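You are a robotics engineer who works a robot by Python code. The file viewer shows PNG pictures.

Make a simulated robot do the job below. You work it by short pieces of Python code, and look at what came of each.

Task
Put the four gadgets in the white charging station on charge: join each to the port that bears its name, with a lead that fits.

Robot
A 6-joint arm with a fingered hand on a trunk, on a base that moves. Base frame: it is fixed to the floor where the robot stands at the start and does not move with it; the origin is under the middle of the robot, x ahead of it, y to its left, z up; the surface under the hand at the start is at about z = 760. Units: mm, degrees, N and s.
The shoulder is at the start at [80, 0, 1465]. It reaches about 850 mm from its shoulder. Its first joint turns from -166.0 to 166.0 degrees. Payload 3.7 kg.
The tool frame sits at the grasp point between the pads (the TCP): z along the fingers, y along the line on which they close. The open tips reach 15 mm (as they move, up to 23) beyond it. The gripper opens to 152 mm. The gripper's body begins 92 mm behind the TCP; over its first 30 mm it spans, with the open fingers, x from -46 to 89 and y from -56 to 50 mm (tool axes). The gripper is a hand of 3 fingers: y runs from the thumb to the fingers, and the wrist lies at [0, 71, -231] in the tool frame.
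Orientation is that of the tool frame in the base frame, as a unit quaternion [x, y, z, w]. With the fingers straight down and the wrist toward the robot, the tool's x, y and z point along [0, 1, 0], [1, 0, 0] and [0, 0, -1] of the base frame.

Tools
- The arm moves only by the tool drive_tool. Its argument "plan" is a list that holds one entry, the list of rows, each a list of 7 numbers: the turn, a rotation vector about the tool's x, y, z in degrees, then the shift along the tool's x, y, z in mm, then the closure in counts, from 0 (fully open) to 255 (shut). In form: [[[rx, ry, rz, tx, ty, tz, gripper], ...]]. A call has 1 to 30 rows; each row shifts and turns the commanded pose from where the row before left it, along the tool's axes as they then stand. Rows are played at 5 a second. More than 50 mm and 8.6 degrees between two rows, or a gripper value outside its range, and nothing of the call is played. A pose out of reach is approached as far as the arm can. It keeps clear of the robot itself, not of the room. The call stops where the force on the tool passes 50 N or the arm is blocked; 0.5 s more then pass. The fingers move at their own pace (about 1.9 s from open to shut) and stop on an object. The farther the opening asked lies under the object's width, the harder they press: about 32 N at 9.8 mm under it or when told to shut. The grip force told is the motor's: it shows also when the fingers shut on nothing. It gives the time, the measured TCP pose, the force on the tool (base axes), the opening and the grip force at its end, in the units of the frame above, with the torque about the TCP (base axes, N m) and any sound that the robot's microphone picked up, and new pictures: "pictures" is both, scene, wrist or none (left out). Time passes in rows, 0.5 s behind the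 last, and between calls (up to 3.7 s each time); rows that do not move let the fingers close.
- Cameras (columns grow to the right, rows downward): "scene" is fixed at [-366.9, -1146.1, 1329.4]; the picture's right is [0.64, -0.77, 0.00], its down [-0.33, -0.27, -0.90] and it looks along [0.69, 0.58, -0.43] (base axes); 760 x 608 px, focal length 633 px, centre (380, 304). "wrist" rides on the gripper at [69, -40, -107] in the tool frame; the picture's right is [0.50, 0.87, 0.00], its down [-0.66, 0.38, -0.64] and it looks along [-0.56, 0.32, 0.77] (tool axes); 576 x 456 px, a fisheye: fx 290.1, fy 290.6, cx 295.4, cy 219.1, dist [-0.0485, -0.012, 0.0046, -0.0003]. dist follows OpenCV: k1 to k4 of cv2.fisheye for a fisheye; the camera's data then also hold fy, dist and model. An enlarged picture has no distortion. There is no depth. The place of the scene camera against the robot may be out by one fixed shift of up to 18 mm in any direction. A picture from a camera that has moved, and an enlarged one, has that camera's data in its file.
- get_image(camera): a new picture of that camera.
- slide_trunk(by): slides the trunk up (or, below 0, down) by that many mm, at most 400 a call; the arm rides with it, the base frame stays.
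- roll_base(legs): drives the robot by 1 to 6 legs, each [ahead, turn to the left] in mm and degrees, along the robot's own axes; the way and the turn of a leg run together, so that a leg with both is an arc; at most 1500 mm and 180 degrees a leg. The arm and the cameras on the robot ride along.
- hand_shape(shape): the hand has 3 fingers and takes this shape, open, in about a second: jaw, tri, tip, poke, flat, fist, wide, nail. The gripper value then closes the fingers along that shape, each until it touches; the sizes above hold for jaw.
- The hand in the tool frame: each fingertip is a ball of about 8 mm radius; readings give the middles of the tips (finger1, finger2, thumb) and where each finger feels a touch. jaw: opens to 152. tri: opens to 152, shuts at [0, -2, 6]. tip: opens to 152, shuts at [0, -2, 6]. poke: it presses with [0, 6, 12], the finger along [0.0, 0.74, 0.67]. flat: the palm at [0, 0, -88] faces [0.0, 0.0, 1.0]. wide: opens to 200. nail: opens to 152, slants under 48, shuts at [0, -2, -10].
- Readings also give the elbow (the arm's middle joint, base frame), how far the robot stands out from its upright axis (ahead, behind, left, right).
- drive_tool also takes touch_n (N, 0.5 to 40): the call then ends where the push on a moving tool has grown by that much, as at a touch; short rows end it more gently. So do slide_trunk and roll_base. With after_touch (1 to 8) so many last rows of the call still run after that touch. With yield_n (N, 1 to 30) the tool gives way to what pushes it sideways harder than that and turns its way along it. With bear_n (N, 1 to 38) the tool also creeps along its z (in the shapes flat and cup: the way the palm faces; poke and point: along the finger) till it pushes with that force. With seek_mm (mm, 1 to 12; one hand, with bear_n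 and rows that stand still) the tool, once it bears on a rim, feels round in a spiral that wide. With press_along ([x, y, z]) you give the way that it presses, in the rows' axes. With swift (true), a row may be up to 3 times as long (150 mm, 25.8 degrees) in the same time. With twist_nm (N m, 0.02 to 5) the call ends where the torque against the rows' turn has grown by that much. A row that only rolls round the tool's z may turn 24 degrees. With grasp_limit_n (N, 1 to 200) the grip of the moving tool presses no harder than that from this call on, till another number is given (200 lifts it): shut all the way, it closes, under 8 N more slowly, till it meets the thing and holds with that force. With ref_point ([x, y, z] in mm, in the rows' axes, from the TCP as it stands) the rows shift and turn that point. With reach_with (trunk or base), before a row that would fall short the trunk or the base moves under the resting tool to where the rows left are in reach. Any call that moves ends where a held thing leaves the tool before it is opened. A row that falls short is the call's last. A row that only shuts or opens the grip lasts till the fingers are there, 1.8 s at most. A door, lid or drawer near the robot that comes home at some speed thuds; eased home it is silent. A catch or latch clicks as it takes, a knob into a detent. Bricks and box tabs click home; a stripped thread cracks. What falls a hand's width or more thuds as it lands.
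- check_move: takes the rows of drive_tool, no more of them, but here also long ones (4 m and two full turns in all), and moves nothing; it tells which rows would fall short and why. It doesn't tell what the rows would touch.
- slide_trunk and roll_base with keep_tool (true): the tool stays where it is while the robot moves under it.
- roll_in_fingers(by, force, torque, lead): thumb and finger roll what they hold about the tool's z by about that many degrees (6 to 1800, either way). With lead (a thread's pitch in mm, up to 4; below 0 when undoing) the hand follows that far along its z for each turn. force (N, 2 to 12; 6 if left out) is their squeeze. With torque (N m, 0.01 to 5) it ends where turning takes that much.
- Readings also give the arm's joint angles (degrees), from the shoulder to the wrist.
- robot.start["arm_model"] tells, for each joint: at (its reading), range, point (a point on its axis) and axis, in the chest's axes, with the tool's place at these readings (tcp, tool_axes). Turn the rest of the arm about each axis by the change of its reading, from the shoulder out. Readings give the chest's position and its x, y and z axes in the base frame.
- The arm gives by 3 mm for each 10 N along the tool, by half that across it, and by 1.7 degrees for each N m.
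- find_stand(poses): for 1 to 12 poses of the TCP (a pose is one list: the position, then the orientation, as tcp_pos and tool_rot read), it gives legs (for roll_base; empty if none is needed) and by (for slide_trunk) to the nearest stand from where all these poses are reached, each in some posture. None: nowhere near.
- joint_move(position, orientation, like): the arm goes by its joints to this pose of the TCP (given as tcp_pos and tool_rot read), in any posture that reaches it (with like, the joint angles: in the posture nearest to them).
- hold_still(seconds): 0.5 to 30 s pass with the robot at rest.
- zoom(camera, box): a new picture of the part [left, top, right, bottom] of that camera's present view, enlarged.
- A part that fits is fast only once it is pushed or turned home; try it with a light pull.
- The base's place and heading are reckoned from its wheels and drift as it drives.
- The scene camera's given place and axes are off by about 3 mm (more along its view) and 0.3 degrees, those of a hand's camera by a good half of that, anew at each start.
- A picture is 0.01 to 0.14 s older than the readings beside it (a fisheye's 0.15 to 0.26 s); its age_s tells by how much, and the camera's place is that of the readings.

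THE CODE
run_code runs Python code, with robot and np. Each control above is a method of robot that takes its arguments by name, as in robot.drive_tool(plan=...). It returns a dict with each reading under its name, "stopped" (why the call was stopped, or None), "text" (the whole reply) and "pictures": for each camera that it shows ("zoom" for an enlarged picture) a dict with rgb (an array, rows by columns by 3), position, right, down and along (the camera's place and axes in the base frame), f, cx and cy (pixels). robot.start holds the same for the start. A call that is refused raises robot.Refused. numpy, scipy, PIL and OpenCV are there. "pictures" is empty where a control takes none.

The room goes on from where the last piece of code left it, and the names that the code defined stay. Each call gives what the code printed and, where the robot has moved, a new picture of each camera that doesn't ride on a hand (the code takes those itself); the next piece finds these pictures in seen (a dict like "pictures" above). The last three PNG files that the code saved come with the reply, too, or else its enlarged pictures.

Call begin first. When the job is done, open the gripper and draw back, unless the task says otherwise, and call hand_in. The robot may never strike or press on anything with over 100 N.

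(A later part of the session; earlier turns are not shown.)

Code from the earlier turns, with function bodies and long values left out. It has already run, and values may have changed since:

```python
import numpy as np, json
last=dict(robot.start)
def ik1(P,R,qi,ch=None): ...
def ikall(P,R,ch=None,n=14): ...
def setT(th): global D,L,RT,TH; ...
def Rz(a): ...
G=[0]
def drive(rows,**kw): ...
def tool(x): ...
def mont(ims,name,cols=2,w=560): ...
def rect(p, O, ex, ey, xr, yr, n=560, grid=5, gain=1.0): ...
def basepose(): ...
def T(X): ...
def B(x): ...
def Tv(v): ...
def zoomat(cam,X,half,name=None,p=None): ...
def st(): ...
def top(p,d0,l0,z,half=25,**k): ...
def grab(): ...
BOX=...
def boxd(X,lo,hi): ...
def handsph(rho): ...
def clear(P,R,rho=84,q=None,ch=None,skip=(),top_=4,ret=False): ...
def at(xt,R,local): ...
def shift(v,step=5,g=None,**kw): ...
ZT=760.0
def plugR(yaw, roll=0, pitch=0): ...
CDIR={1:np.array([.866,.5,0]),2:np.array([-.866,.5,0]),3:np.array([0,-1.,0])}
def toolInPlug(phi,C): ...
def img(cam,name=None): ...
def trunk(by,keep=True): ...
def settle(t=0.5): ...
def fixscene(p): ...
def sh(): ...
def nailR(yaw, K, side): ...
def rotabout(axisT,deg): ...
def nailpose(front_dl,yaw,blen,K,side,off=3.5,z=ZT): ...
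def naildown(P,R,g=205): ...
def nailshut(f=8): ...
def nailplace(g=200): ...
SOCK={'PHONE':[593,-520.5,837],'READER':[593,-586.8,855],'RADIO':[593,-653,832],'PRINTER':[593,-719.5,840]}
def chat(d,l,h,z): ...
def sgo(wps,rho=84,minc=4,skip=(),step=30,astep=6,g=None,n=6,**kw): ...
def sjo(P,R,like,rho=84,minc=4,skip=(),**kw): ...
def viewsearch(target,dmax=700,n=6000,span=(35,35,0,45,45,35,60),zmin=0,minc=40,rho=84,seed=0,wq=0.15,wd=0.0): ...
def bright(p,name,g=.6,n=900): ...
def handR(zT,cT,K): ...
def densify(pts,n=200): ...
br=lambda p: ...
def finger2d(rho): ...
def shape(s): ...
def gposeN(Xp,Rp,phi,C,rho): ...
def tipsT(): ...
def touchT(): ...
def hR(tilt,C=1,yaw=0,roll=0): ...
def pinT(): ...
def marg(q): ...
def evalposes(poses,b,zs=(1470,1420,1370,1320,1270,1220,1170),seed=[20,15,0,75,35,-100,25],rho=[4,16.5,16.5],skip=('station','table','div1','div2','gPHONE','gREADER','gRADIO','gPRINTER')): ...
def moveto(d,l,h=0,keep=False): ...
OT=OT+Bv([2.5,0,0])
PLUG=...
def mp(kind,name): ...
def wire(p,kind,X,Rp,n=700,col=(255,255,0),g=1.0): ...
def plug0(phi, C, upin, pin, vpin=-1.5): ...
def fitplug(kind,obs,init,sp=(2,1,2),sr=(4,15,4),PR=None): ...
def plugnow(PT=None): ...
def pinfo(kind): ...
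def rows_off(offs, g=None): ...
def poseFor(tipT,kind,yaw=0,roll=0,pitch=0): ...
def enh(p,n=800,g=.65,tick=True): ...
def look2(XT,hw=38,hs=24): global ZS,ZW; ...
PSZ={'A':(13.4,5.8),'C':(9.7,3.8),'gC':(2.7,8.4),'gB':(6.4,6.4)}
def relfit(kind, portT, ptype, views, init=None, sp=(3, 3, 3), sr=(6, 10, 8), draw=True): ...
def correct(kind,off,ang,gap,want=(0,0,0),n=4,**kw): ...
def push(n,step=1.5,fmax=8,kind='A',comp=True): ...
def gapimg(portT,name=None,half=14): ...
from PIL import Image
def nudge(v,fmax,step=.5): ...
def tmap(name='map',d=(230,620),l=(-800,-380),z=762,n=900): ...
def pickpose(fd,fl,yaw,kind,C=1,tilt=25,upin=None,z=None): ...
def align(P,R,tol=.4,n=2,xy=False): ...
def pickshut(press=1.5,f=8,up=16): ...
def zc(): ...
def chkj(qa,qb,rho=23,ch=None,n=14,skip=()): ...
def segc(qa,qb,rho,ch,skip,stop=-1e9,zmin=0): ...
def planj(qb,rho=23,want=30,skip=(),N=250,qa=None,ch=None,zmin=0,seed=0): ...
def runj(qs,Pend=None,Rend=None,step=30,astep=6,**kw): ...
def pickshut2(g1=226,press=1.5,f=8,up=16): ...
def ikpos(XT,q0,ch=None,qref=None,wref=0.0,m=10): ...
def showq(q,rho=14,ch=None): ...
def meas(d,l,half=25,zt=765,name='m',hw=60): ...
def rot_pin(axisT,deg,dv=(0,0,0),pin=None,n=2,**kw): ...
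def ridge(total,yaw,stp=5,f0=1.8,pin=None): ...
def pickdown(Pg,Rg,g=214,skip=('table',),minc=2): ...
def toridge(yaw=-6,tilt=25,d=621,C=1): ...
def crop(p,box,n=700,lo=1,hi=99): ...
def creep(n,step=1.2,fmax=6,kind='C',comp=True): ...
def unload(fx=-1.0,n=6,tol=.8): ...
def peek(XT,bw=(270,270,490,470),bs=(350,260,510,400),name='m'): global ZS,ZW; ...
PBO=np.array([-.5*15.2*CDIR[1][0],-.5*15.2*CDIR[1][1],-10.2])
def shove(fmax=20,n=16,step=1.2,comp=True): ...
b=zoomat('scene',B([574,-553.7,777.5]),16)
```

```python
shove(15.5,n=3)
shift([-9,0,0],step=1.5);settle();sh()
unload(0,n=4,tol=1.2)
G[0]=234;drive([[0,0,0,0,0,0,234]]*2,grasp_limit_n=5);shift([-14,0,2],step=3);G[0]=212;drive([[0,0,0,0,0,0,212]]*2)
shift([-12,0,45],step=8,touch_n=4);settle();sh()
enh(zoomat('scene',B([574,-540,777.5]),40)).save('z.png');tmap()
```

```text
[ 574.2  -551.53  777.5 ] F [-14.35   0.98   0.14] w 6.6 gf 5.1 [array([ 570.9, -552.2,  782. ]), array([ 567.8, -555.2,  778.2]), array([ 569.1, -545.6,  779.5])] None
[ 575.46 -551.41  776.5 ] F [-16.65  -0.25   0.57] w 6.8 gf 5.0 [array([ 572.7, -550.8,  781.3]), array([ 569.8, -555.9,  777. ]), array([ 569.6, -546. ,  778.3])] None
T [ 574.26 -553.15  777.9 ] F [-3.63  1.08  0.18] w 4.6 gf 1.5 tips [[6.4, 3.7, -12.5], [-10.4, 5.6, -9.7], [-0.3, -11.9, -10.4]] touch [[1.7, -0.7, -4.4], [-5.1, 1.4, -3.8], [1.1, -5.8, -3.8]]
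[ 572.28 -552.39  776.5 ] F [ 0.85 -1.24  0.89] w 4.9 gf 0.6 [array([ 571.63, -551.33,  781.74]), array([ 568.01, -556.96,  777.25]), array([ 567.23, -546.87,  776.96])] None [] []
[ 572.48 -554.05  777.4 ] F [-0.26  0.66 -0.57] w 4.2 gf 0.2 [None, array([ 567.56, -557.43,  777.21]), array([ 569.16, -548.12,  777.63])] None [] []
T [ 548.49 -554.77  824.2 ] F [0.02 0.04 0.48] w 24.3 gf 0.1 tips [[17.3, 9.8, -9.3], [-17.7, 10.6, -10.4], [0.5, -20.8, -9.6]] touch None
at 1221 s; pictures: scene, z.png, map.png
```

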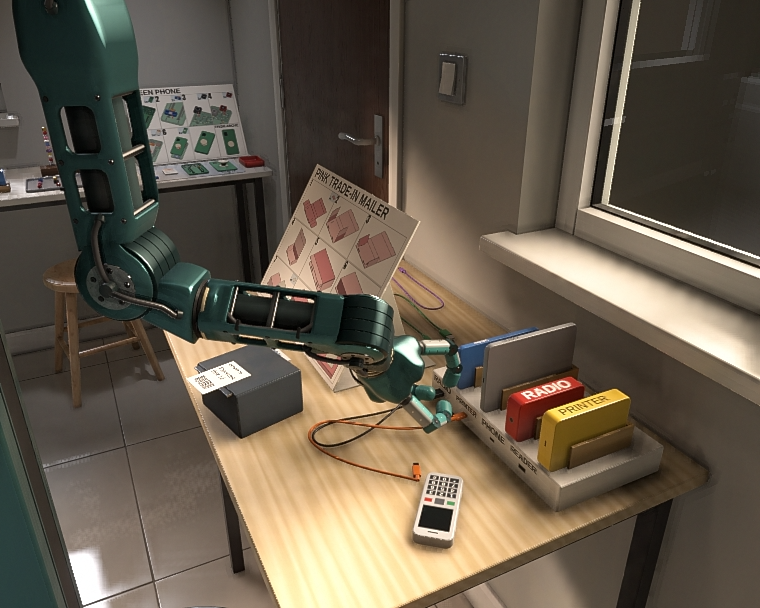

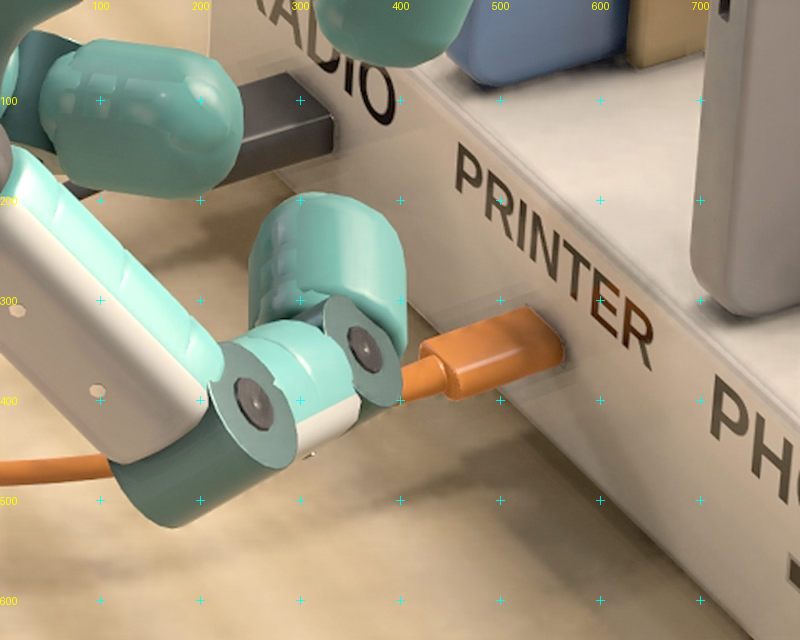

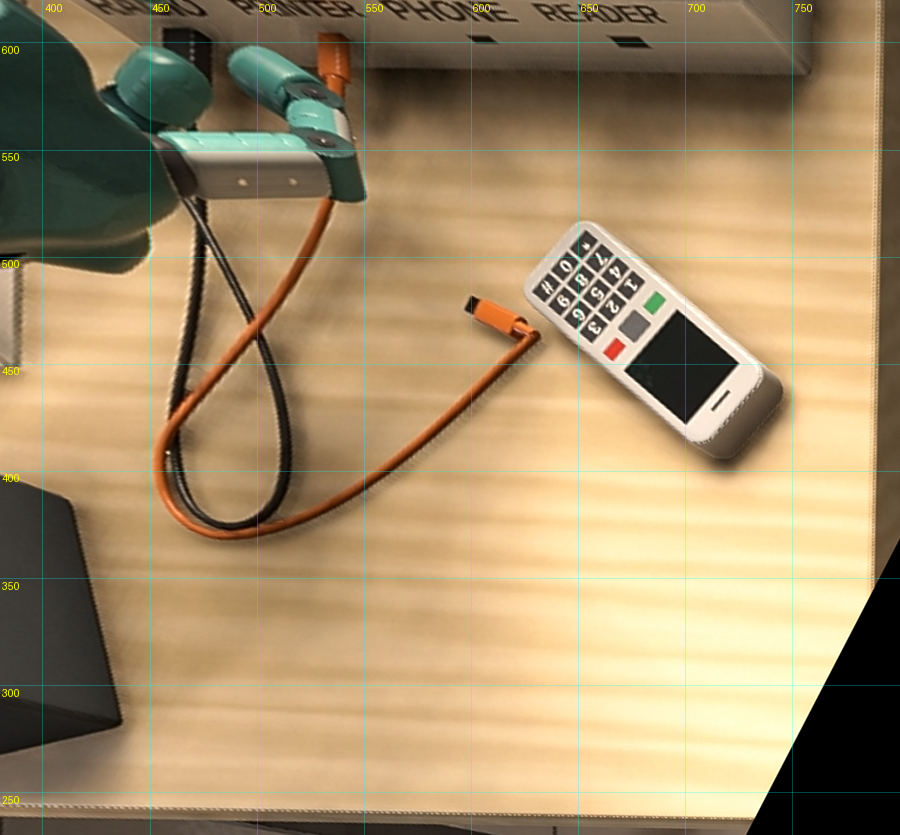

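```python
BOX['pO']=([563,-559.5,774],[590,-548,781])
def pinC(C,rho=12.4,z=-4.6): return np.array([-.5*rho*CDIR[C][0],-.5*rho*CDIR[C][1],z])
def rhoC(C,third=5,side=12.6): return [third if k==C else side for k in (1,2,3)]
def sockpose(name,C,roll,phi=58,gap=0,u=-16.5,kind='C'):
    R_=plugR(0,roll)@toolInPlug(phi,C);x=np.array(SOCK[name])+[u-PLUG[kind]['Ls']-gap,0,0]
    return at(x,R_,pinC(C,z=-8)),R_
for nm in ('PRINTER','READER','PHONE'):
  for C,rl in ((2,90),(3,-90),(1,-90)):
    P_,R_=sockpose(nm,C,rl)
    for zt in (1470,1370,1270):
        ch=chat(*basepose(),zt)
        for q in ikall(P_,R_,ch,n=7):
            if marg(q)>8 and q[3]>15 and abs(q[0])<100: print(nm,C,zt,np.round(q),round(marg(q)),clear(P_,R_,rhoC(C),q,ch,skip=('g'+nm,))[:2])
```

```text
PRINTER 2 1270 [  61.   32.    0.   44.   50. -102.  -79.] 13 [(7.4, 'phone', 'f3.2.0.3'), (19.0, 'table', 'f3.1.1.0')]
PRINTER 3 1370 [ 47.   5.   0.  45. 114. -64. -45.] 43 [(7.4, 'phone', 'f2.2.0.3'), (8.3, 'gRADIO', 'f3.1.0.3')]
PRINTER 3 1270 [ 47.  -6.   0.  85.  98. -56. -14.] 59 [(7.4, 'phone', 'f2.2.0.3'), (8.3, 'gRADIO', 'f3.1.0.3')]
PRINTER 1 1370 [ 22.  -4.   0.  73. -59. -32.  37.] 62 [(-12.2, 'table', 'cam'), (7.4, 'phone', 'f3.2.0.3')]
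PRINTER 1 1270 [ 22.  -9.   0. 101. -38. -47.  11.] 46 [(-12.2, 'table', 'cam'), (7.4, 'phone', 'f3.2.0.3')]
READER 2 1370 [ 50.  14.   0.  54.  54. -89. -79.] 26 [(8.9, 'gRADIO', 'f2.1.0.3'), (25.4, 'phone', 'palm')]
READER 2 1270 [  50.    8.    0.   85.   56. -104.  -59.] 11 [(8.9, 'gRADIO', 'f2.1.0.3'), (25.4, 'phone', 'palm')]
READER 3 1370 [ 16. -10.   0.  67. 141. -40. -59.] 23 [(11.1, 'gPHONE', 'f3.1.0.7'), (31.1, 'station', 'f2.0.1.0')]
READER 3 1370 [ 16. -10.   0.  67. -39.  40. 121.] 15 [(11.1, 'gPHONE', 'f3.1.0.7'), (31.1, 'station', 'f2.0.1.0')]
READER 3 1270 [ 16. -19.   0.  99. 112. -26. -24.] 47 [(11.1, 'gPHONE', 'f3.1.0.7'), (24.8, 'disp', 'fore')]
READER 3 1270 [ 16. -19.   0.  99. -68.  26. 156.] 16 [(11.1, 'gPHONE', 'f3.1.0.7'), (24.8, 'disp', 'fore')]
READER 1 1470 [-11.   8.   0.  32. -82. -50.  92.] 30 [(2.8, 'table', 'cam'), (11.1, 'gPHONE', 'f1.1.0.7')]
READER 1 1370 [-11.  -8.   0.  81. -60. -60.  55.] 55 [(2.8, 'table', 'cam'), (11.1, 'gPHONE', 'f1.1.0.7')]
READER 1 1270 [-11. -12.   0. 107. -52. -73.  35.] 40 [(2.8, 'table', 'cam'), (11.1, 'gPHONE', 'f1.1.0.7')]
PHONE 2 1370 [ 42.   6.   0.  60.  57. -82. -76.] 33 [(11.1, 'gREADER', 'f2.1.0.7'), (16.0, 'table', 'f3.1.1.0')]
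PHONE 2 1270 [ 42.   0.   0.  91.  56. -96. -56.] 19 [(11.1, 'gREADER', 'f2.1.0.7'), (16.0, 'table', 'f3.1.1.0')]
PHONE 3 1370 [-6. -8.  0. 60. -2. 38. 92.] 17 [(-33.6, 'disp', 'fore'), (-6.5, 'label', 'fore')]
PHONE 3 1270 [ -6. -19.   0.  94.  -6.  14.  96.] 41 [(-33.6, 'disp', 'fore'), (-10.6, 'bar', 'fore')]
PHONE 1 1370 [-26.  -3.   0.  71. -60. -71.  67.] 44 [(-15.2, 'table', 'cam'), (15.7, 'disp', 'neck')]
PHONE 1 1270 [-26.  -8.   0.  99. -56. -83.  47.] 32 [(-15.2, 'table', 'cam'), (15.7, 'disp', 'neck')]
at 1221 s; pictures: none, as the robot has not moved
```

```python
Rp=plugR(-48);Pg,Rg=gposeN(B([425,-591,ZT+2.5]),Rp,20,1,10)
q,e=ik1(Pg,Rg,last['joint angles']);print(q,e,clear(Pg,Rg,20,q,skip=('table',)))
sgo([(Pg+[0,0,45],Rg)],rho=22,step=20,astep=6);settle()
z=meas(440,-600,half=45,zt=762,hw=100)
```

```text
[ 36.6  -12.24   0.    94.65  34.24 -79.38  60.15] 7.894012132363798e-13 [(28.1, 'phone', 'f1.0.1.0'), (75.2, 'disp', 'palm'), (90.6, 'gPHONE', 'cam'), (94.0, 'gREADER', 'cam')]
worst ((40.2, 'gREADER', 'f1.0.1.0'), array([ 528.61, -561.58,  820.98])) ikerr 0.0 q [ 36.6  -13.59   0.   105.72  33.61 -87.45  65.61]
at 1224 s; pictures: scene, m.png
```

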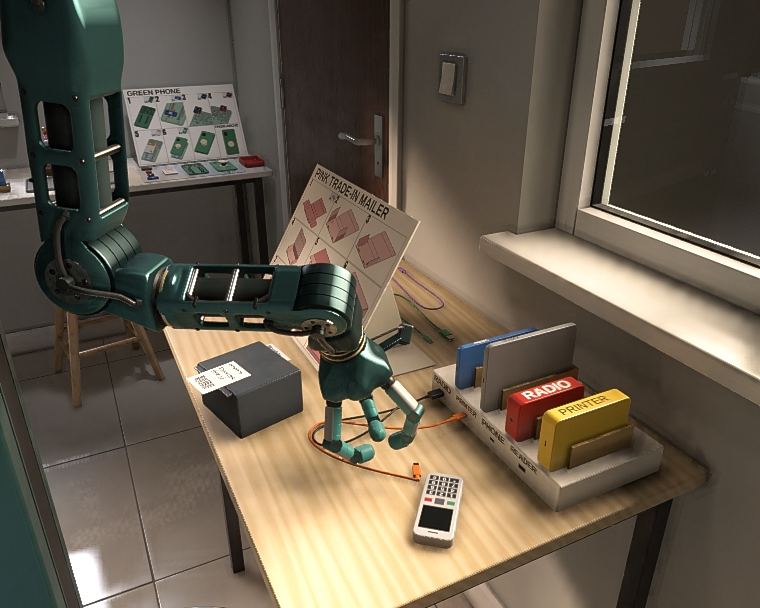

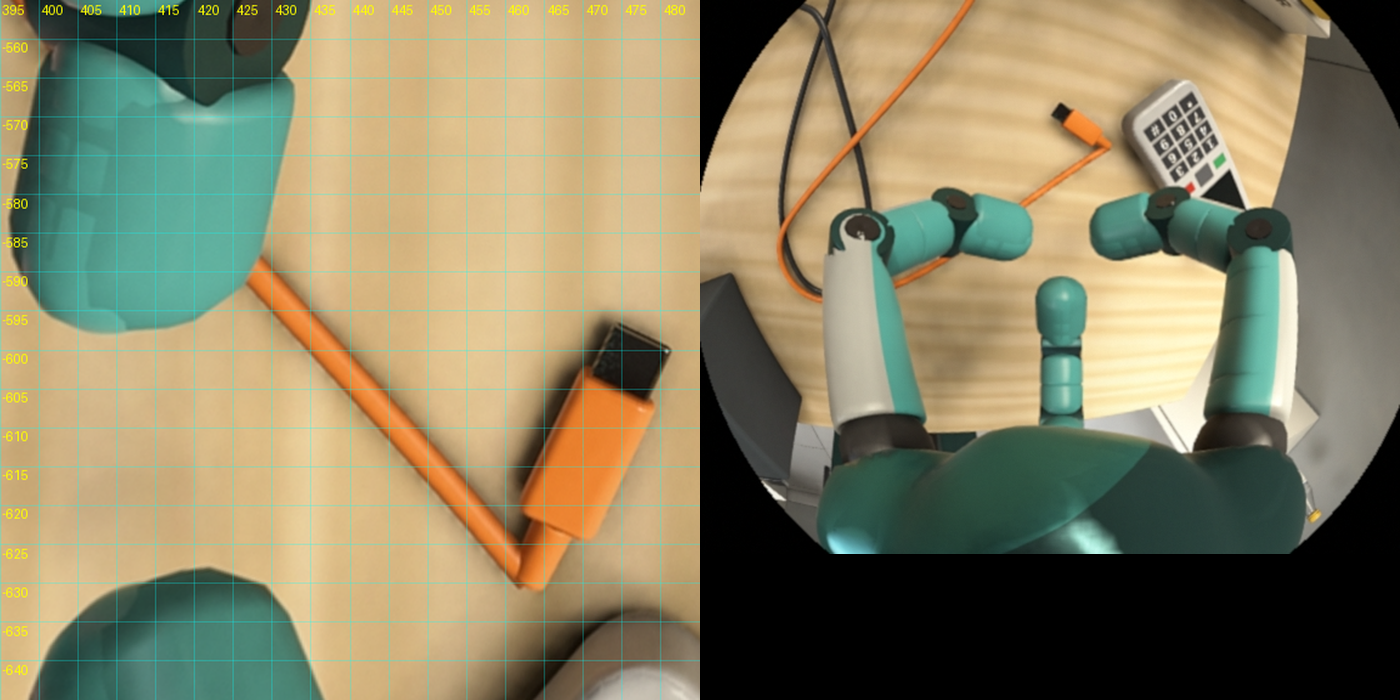

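```python
Rp=plugR(-49);Pg,Rg=gposeN(B([434,-597,ZT+2.5]),Rp,20,1,10)
a=pickdown(Pg,Rg,g=220)
b,c=pickshut2(g1=236,up=3,f=5)
shift([-42,30,0],step=5);settle();sh()
G[0]=212;drive([[0,0,0,0,0,0,212]]*3);shift([0,0,40],step=10);settle()
z=meas(435,-605,half=45,zt=764,hw=100);tmap()
```

```text
worst ((29.7, 'phone', 'f1.0.1.0'), array([ 438.11, -601.73,  773.89])) ikerr 0.0 q [ 36.26 -11.17   0.    96.85  33.88 -81.34  63.13]
STOP: stopped in row 7: the force on the tool changed by as much as was asked; the commanded pose now lies on the row's line, as far along as the tool got []
T [ 439.05 -600.54  762.5 ] F [0.22 0.16 0.43] w 20.9 gf 0.1 tips [[16.1, 8.8, -9.7], [-16.6, 8.9, -10.2], [0.0, -18.8, -10.2]] touch [None, [-21.4, 4.9, -1.7], None]
err [0.93 1.19 2.61]
STOP: stopped in row 4: the force on the tool changed by as much as was asked; the commanded pose now lies on the row's line, as far along as the tool got []
T [ 439.24 -601.22  762.5 ] F [-0.16 -0.03 -0.04] w 11.7 gf 0.0 tips [[11.9, 7.8, -9.7], [-11.9, 7.1, -9.5], [0.2, -14.0, -10.0]] touch [None, None, [-4.6, -17.8, -1.5]]
T [ 438.37 -600.74  762.3 ] F [-1.17  1.05  4.15] w 0.0 gf 5.4 tips [[4.7, 2.9, -7.7], [-6.9, 4.7, -9.6], [0.0, -7.6, -8.5]] touch None
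T [ 438.81 -601.96  762.7 ] F [-0.19 -0.04  0.23] w 0.0 gf 4.9 tips [[4.7, 2.9, -7.7], [-6.9, 4.7, -9.6], [0.0, -7.6, -8.5]] touch None
T [ 396.98 -571.22  763.9 ] F [ 0.06 -0.29  0.1 ] w 0.0 gf 4.7 tips [[4.7, 2.9, -7.7], [-6.9, 4.7, -9.6], [0.0, -7.6, -8.5]] touch None
at 1244 s; pictures: scene, m.png, map.png
```

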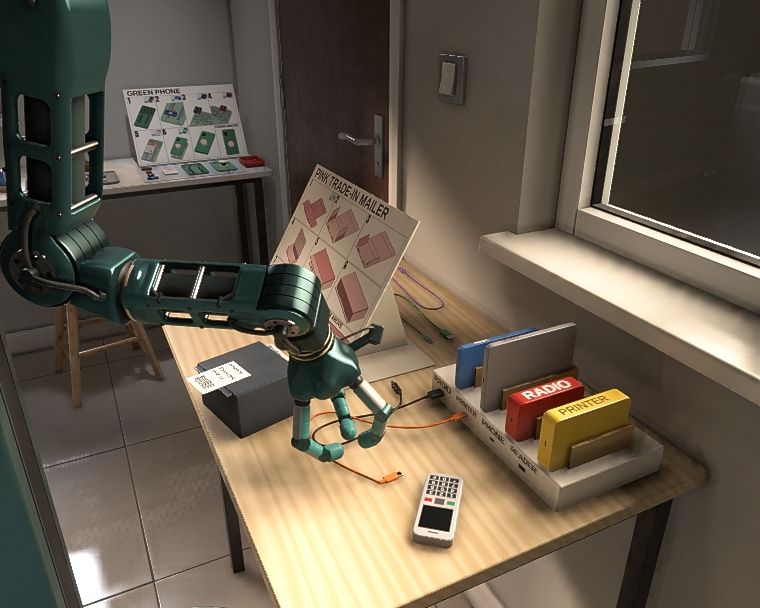

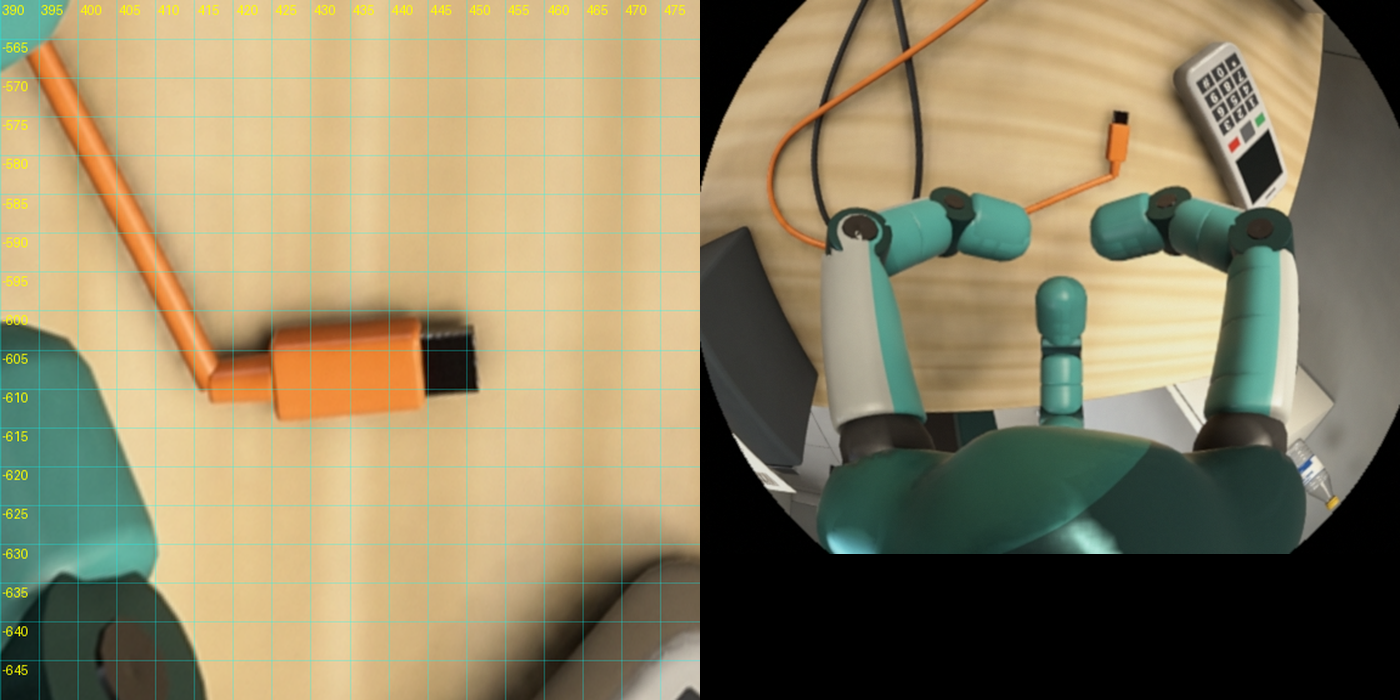

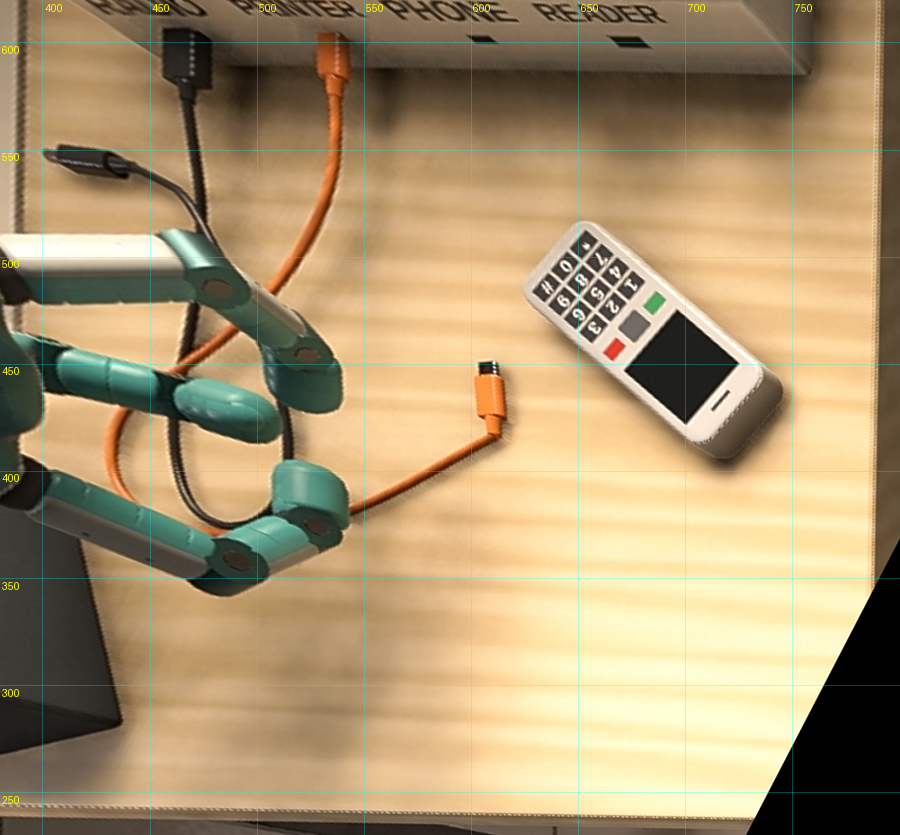

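```python
C=3;PC=pinC(3)
Pg,Rg=pickpose(444,-607,4,'C',C=3,tilt=20,upin=-12.4)
poses={'pick':(Pg,Rg),'hover':(Pg+[0,0,40],Rg)}
for tl in (25,50,70): R_=hR(tl,3,yaw=-6);poses['ridge%d'%tl]=(at([620,-520.8,877],R_,PC),R_)
poses['sock']=sockpose('PRINTER',3,-90)
for nm,(P_,R_) in poses.items():
    for zt in (1470,1400,1320):
        ch=chat(*basepose(),zt)
        print(nm,zt,[(np.round(q).astype(int).tolist(),round(marg(q)),clear(P_,R_,rhoC(3,12),q,ch,skip=('table','gPHONE','gPRINTER'))[0][:2]) for q in ikall(P_,R_,ch,n=8) if abs(q[0])<100])
```

```text
pick 1470 [([51, -9, 0, 65, 79, -46, 71], 57, (-0.2, 'phone')), ([51, -9, 0, 65, -101, 46, -109], 9, (-0.2, 'phone'))]
pick 1400 [([51, -16, 0, 89, 65, -51, 92], 50, (-0.2, 'phone')), ([51, -16, 0, 89, -115, 51, -88], 4, (-0.2, 'phone'))]
pick 1320 [([51, -19, 0, 110, 55, -60, 110], 37, (-0.2, 'phone'))]
hover 1470 [([51, -13, 0, 80, 70, -49, 84], 53, (28.9, 'phone')), ([51, -13, 0, 80, -110, 49, -96], 6, (28.9, 'phone'))]
hover 1400 [([51, -18, 0, 100, 59, -55, 102], 47, (28.9, 'phone'))]
hover 1320 [([51, -20, 0, 119, 51, -65, 118], 28, (28.9, 'phone'))]
ridge25 1470 []
ridge25 1400 []
ridge25 1320 []
ridge50 1470 []
ridge50 1400 []
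ridge50 1320 [([6, -12, 0, 108, -8, -6, -172], 0, (15.6, 'gREADER'))]
ridge70 1470 []
ridge70 1400 []
ridge70 1320 []
sock 1470 []
sock 1400 []
sock 1320 [([47, -2, 0, 69, 106, -58, -28], 57, (4.1, 'gRADIO'))]
at 1244 s; pictures: none, as the robot has not moved
```

```python
BOX.pop('phone',None)
_clear0=clear if '_clear0' not in globals() else _clear0
OBOX={'handset':([453,-691.5,769],-47,[58,23,8.5])}
def clear(P,R,rho=84,q=None,ch=None,skip=(),top_=4,ret=False):
    out=_clear0(P,R,rho,q,ch,skip,top_=8)
    S_,N=handsph(rho);X=((S_[:,:3]@R.T+P)-OT)@RT
    for k,(c,yw,h) in OBOX.items():
        if k in skip: continue
        Y=(X-np.array(c))@Rz(yw);dd=boxd(Y,-np.array(h),np.array(h))-S_[:,3];i=dd.argmin();out.append((round(float(dd[i]),1),k,N[i]))
    out.sort();return out[:top_]
z=zoomat('scene',B([453,-690,775]),60);I=rect(z,B([0,0,777]),-L,D,(620,770),(380,530),n=600,grid=10);I.save('z.png')
BOX['gPHONE']=([592,-525,803],[745,-516.5,874])
for nm,l_,z_ in (('PHONE',-520.8,877),('READER',-586.8,914)):
  for yw in (-5,0,5,10):
    for zt in (1470,1400):
      s=''
      for tl in (25,50,70):
        R_=hR(tl,3,yaw=yw);P_=at([617,l_,z_],R_,PC);ch=chat(*basepose(),zt);q,e=ik1(P_,R_,[20,0,0,70,70,-30,110],ch)
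        s+=' | %s'%('--' if e>1 else '%s %d %s'%(np.round(q[4:]).astype(int),marg(q),clear(P_,R_,rhoC(3,10),q,ch,skip=('g'+nm,))[0][:2]))
      print(nm,yw,zt,s)
```

```text
PHONE -5 1470  | -- | -- | --
PHONE -5 1400  | -- | -- | --
PHONE 0 1470  | [ 26 -18 151] 20 (6.4, 'gREADER') | [157 -30  20] 6 (11.4, 'gREADER') | --
PHONE 0 1400  | [ 15 -33 164] 8 (6.4, 'gREADER') | [134 -16  45] 29 (11.4, 'gREADER') | --
PHONE 5 1470  | [ 42 -23 133] 38 (1.0, 'gREADER') | [141 -34  33] 22 (6.7, 'gREADER') | --
PHONE 5 1400  | [ 26 -36 151] 20 (1.0, 'gREADER') | [117 -23  61] 47 (6.7, 'gREADER') | [154 -55  24] 10 (6.9, 'gREADER')
PHONE 10 1470  | [ 52 -28 121] 50 (-4.2, 'gREADER') | [130 -40  43] 34 (2.4, 'gREADER') | --
PHONE 10 1400  | [ 35 -39 141] 31 (-4.2, 'gREADER') | [108 -32  69] 55 (2.4, 'gREADER') | [144 -59  32] 19 (2.5, 'gREADER')
READER -5 1470  | [ 28 -28 149] 22 (47.4, 'gPHONE') | [136 -25  41] 27 (39.6, 'gPHONE') | [160 -64  15] 3 (28.0, 'gPHONE')
READER -5 1400  | [ 19 -42 160] 12 (47.4, 'gPHONE') | [ 99 -17  81] 50 (39.6, 'gPHONE') | [155 -45  25] 9 (28.0, 'gPHONE')
READER 0 1470  | [ 39 -32 137] 35 (48.0, 'gPHONE') | [123 -32  52] 40 (40.8, 'gPHONE') | [151 -68  22] 12 (30.5, 'gPHONE')
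READER 0 1400  | [ 28 -45 150] 21 (48.0, 'gPHONE') | [ 95 -26  84] 52 (40.8, 'gPHONE') | [144 -50  36] 20 (30.5, 'gPHONE')
READER 5 1470  | [ 46 -37 127] 45 (48.9, 'gPHONE') | [115 -39  59] 49 (42.1, 'gRADIO') | [143 -72  28] 21 (31.2, 'gRADIO')
READER 5 1400  | [ 35 -48 142] 30 (48.9, 'gPHONE') | [ 94 -35  85] 53 (42.1, 'gRADIO') | [136 -55  44] 28 (31.2, 'gRADIO')
READER 10 1470  | [ 52 -42 119] 52 (48.6, 'gRADIO') | [109 -46  63] 54 (41.6, 'gRADIO') | [136 -77  31] 27 (29.9, 'gRADIO')
READER 10 1400  | [ 42 -52 135] 37 (48.6, 'gRADIO') | [ 93 -43  86] 55 (41.6, 'gRADIO') | [129 -61  50] 34 (29.9, 'gRADIO')
at 1244 s; pictures: z.png
```

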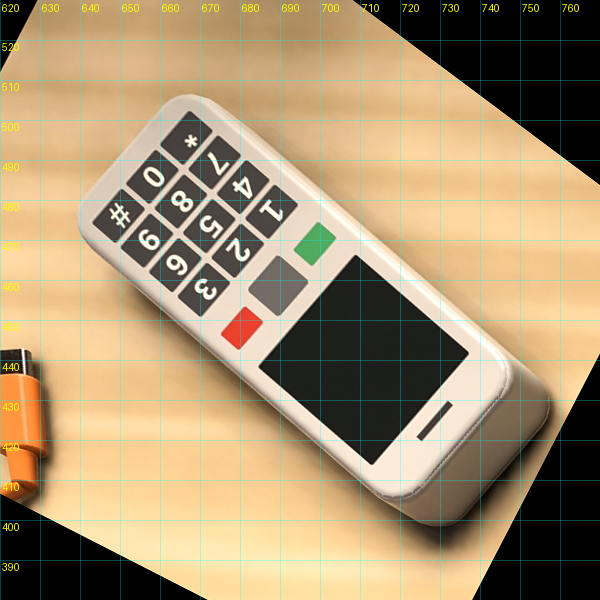

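```python
OBOX['handset']=([456,-693,769],49.4,[56,23,8.5])
q,e=ik1(Pg+[0,0,45],Rg,[51,-18,0,100,59,-55,102]);print(q,e,clear(Pg,Rg,21,q,skip=('table',)))
shift([0,0,25],step=10)
qs,c=planj(q,22,want=25)
assert c>18 and len(qs)==1
runj(qs,Pg+[0,0,45],Rg);settle();st()
z=meas(436,-608)
```

```text
[ 50.89 -18.26   0.   101.41  58.22 -55.93 102.97] 3.295199806700999e-13 [(22.6, 'handset', 'f3.0.0.7'), (90.9, 'pO', 'f3.1.0.3'), (100.7, 'station', 'f3.1.1.0'), (100.9, 'gREADER', 'f3.1.1.0')]
plan clear 42.5 [array([ 51., -18.,   0., 101.,  58., -56., 103.])] [array([ 439.61, -607.4 ,  805.4 ])]
T [ 439.43 -608.04  804.1 ] zdir [ 0.34  0.02 -0.94] ydir [-0.94 -0.06 -0.34] F [-0.12  0.27 -0.3 ] w 25.4 gf 0.0 q [50.8, -18.2, 0.0, 101.3, 57.9, -55.5, 103.1]
at 1250 s; pictures: scene, m.png
```

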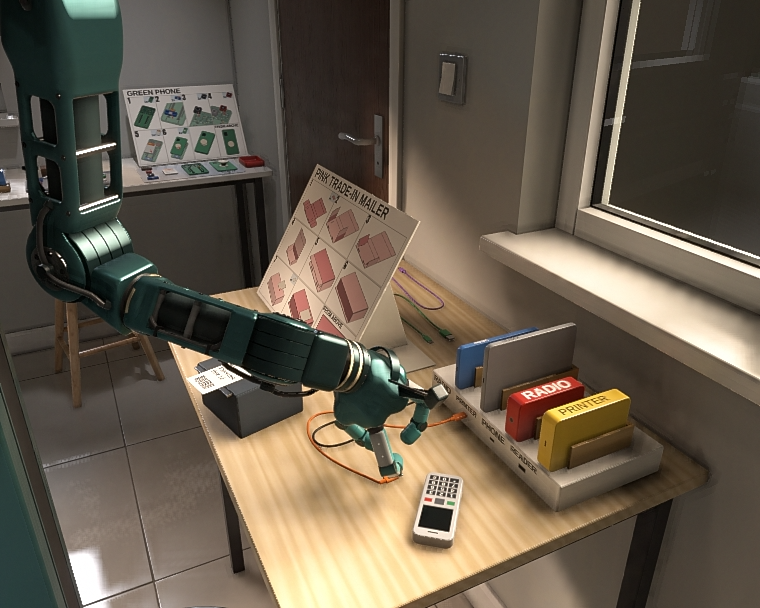

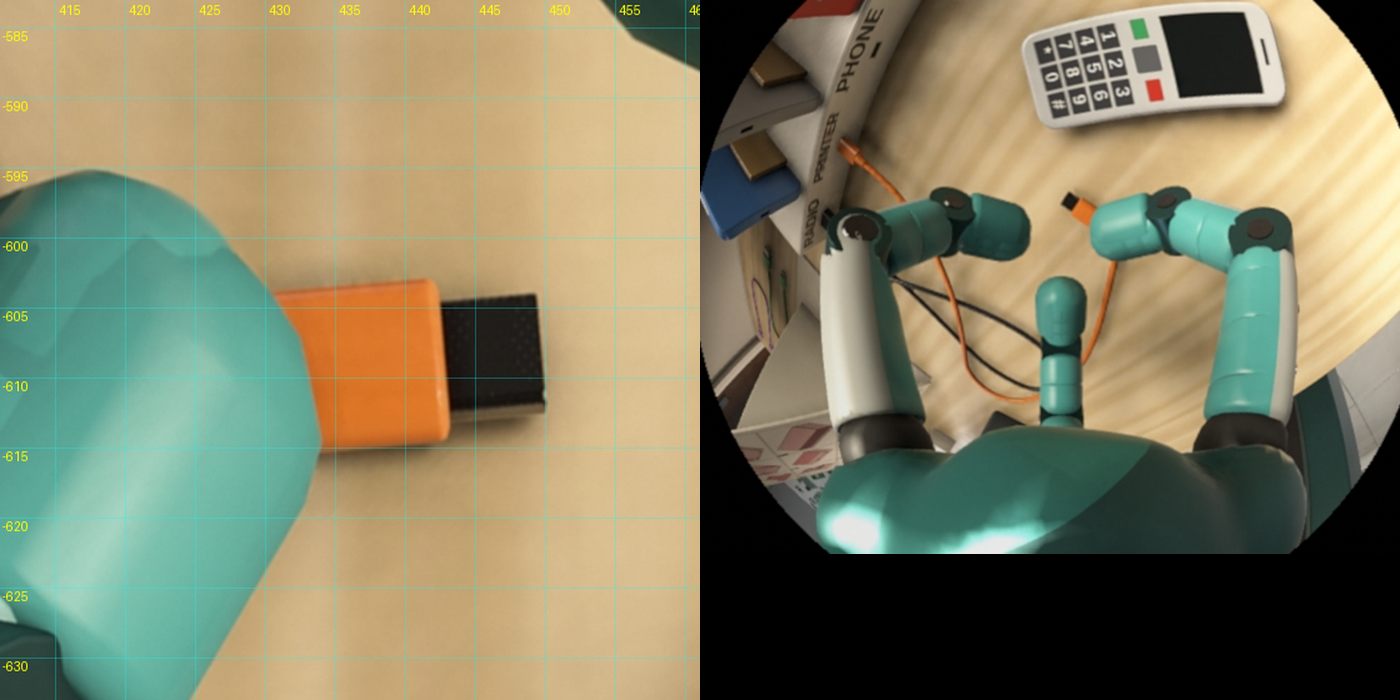

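```python
Pg,Rg=pickpose(442.8,-608.2,4,'C',C=3,tilt=20,upin=-12.4)
a=pickdown(Pg,Rg);print(touchT())
b,c=pickshut2(up=14,f=7)
mont([enh(a),enh(b),enh(c),enh(zoomat('scene',tool([0,0,-5]),20))],'m',w=600);print(touchT())
```

```text
worst ((27.8, 'handset', 'f3.0.0.3'), array([ 438.37, -608.51,  774.5 ])) ikerr 0.0 q [ 51.41 -16.66   0.    93.18  62.42 -53.09  95.58]
STOP: stopped in row 7: the force on the tool changed by as much as was asked; the commanded pose now lies on the row's line, as far along as the tool got []
T [ 439.69 -608.14  763.1 ] F [-0.05 -0.07 -0.07] w 25.0 gf 0.1 tips [[18.3, 9.2, -10.3], [-16.5, 10.0, -9.2], [0.0, -20.3, -10.5]] touch None
err [1.32 0.37 2.6 ]
[]
STOP: stopped in row 4: the force on the tool changed by as much as was asked; the commanded pose now lies on the row's line, as far along as the tool got []
T [ 439.22 -608.79  762.5 ] F [-0.17 -0.2   1.22] w 17.6 gf 0.2 tips [[15.2, 8.1, -9.7], [-15.7, 8.3, -10.2], [0.0, -16.8, -10.2]] touch [None, [-15.4, 13.7, -2.0], None]
T [ 438.96 -608.46  762.  ] F [-0.76  0.09  3.29] w 8.5 gf 4.7 tips [[11.1, 5.7, -10.4], [-10.6, 5.5, -9.9], [0.2, -11.1, -10.0]] touch [[6.1, 8.1, -5.6], [-6.5, 9.1, -4.0], [2.3, -6.5, -3.5]]
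T [ 438.48 -607.14  775.4 ] F [-0.13  0.2  -0.46] w 8.6 gf 6.9 tips [[11.1, 5.7, -10.4], [-10.6, 5.5, -9.9], [0.3, -10.9, -10.8]] touch [[4.2, 7.6, -5.8], [-3.8, 6.8, -4.9], [2.5, -6.0, -2.8]]
[array([ 429.66, -611.97,  778.21]), array([ 430.17, -603.92,  777.68]), array([ 443.32, -609.34,  780.08])]
at 1265 s; pictures: scene, m.png
```

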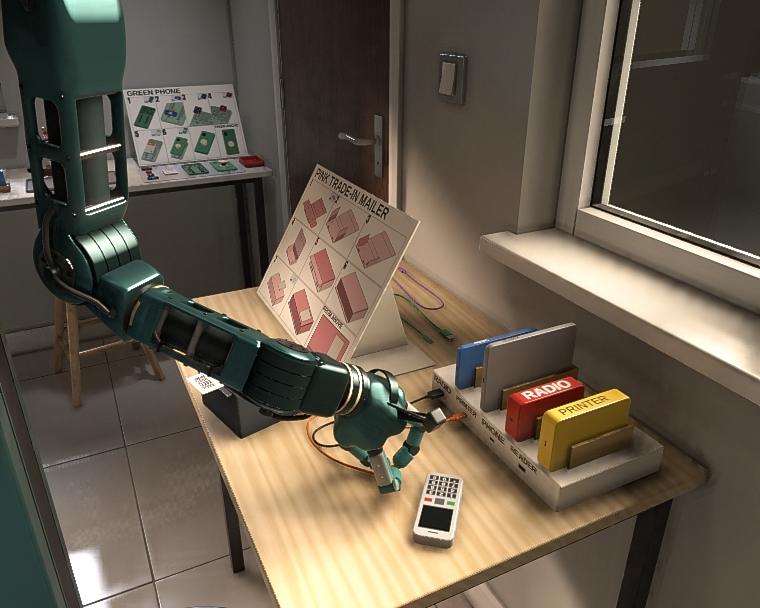

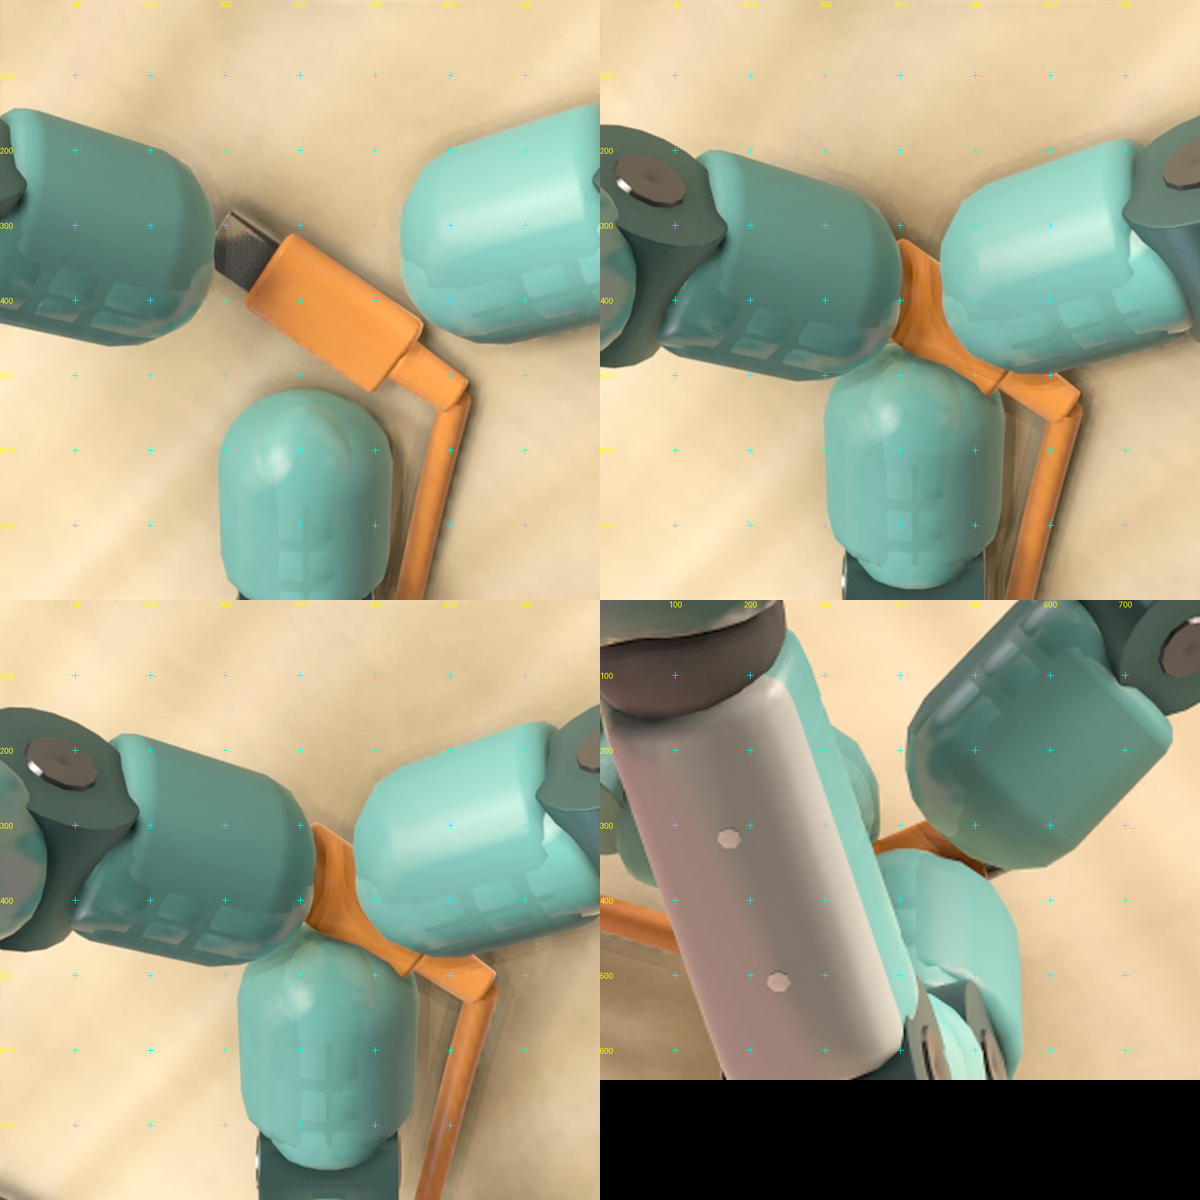

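```python
PINC=pinC(3);RH=rhoC(3,11,12.4)
trunk(1440-zc(),keep=False)
R_=hR(27,3,yaw=4)
sgo([(at([470,-595,880],R_,PINC),R_),(at([520,-587,932],R_,PINC),R_),(at([620,-586.8,930],R_,PINC),R_),(at([620,-586.8,922],R_,PINC),R_)],rho=RH,step=15,astep=3,skip=('table',))
align(at([620,-586.8,922],R_,PINC),R_,xy=True);sh()
look2([622,-586.8,915],60,20);top(ZW,625,-587,910,30).save('m.png')
```

```text
trunk None 1438.1
worst ((6.4, 'gREADER', 'f1.0.0.0'), array([ 627.59, -586.27,  920.72])) ikerr 0.0 q [ 23.82   1.23   0.    95.61  41.05 -40.05 134.91]
T [ 629.47 -586.91  921.8 ] F [-0.19  0.09 -0.32] w 8.4 gf 6.9 tips [[11.1, 5.7, -10.4], [-10.6, 5.5, -9.9], [0.3, -10.9, -10.8]] touch [[4.8, 6.7, -5.9], [-3.1, 8.2, -5.1], [2.2, -6.3, -3.1]]
at 1273 s; pictures: scene, zw.png, zs.png, m.png
```

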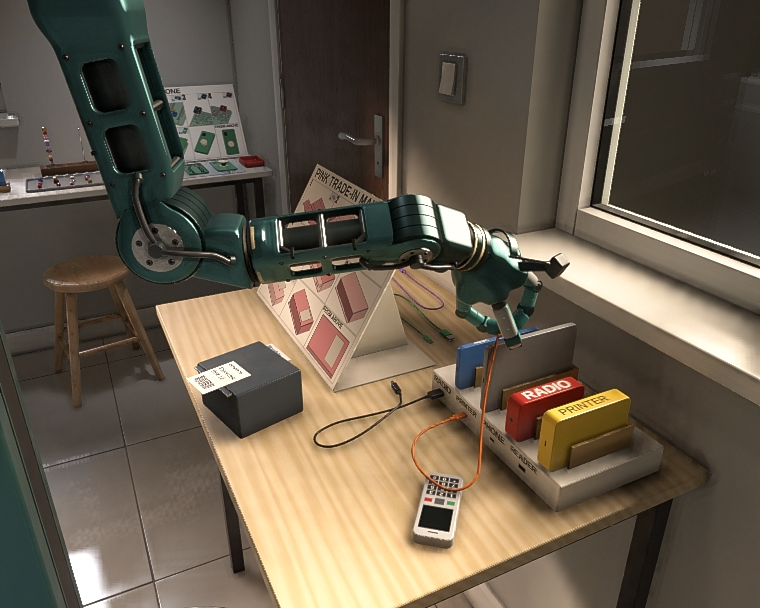

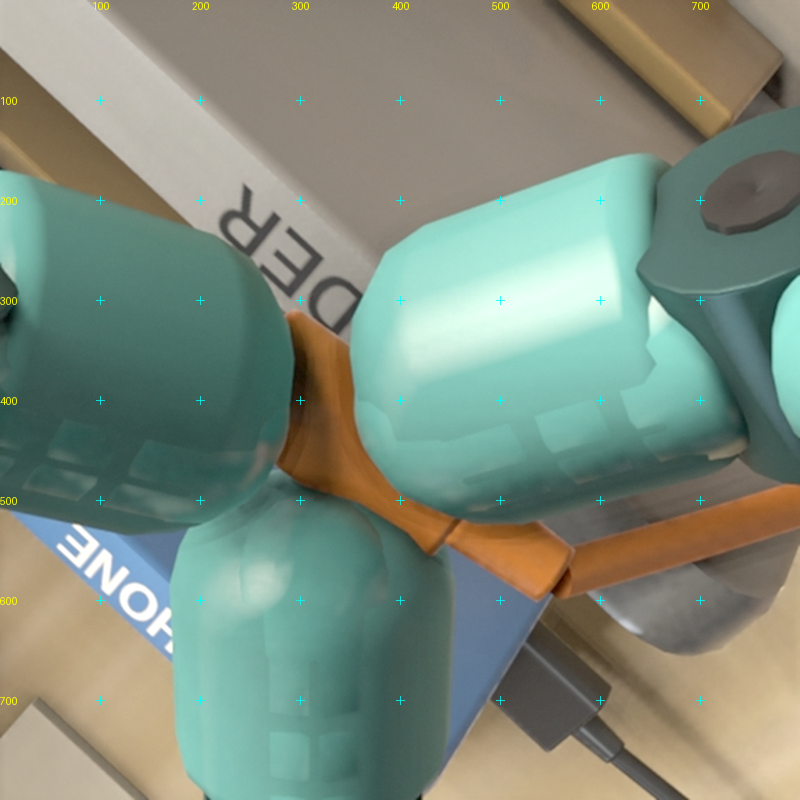

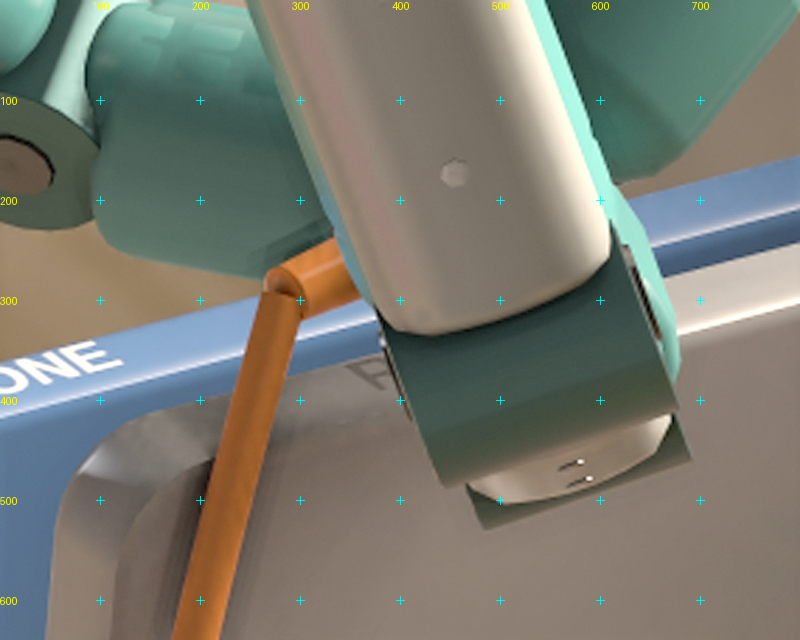

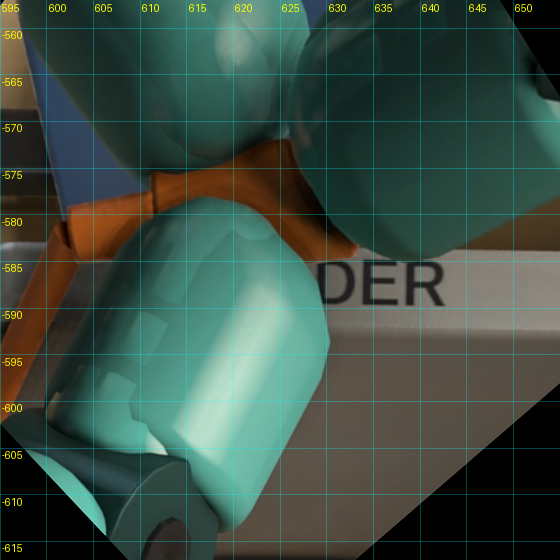

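```python
import inspect
st();print(T(tool(PINC)),G,RH)
print(PLUG,PSZ,PBO)
look2([605,-587,915],45,45)
a=robot.get_image(camera='scene')['pictures']['scene'];Image.fromarray(a['rgb']).save('sc.png')
```

```text
T [ 629.47 -586.91  921.8 ] zdir [ 0.45  0.03 -0.89] ydir [-0.89 -0.06 -0.45] F [ 0.09  0.04 -0.9 ] w 8.4 gf 6.9 q [23.5, 1.4, 0.0, 95.5, 40.1, -39.8, 135.8]
[ 621.88 -587.41  923.12] [255] [12.4, 12.4, 11]
{'A': {'Lb': 22, 'w': 15.3, 't': 8, 'Ls': 12, 'ws': 12, 'ts': 4.5}, 'C': {'Lb': 18, 'w': 10.8, 't': 6, 'Ls': 6.6, 'ws': 8.2, 'ts': 2.5}, 'B': {'Lb': 22, 'w': 9, 't': 9, 'Ls': 9, 'ws': 5.5, 'ts': 5.5}} {'A': (13.4, 5.8), 'C': (9.7, 3.8), 'gC': (2.7, 8.4), 'gB': (6.4, 6.4)} [ -6.58  -3.8  -10.2 ]
at 1273 s; pictures: zw.png, zs.png, sc.png
```

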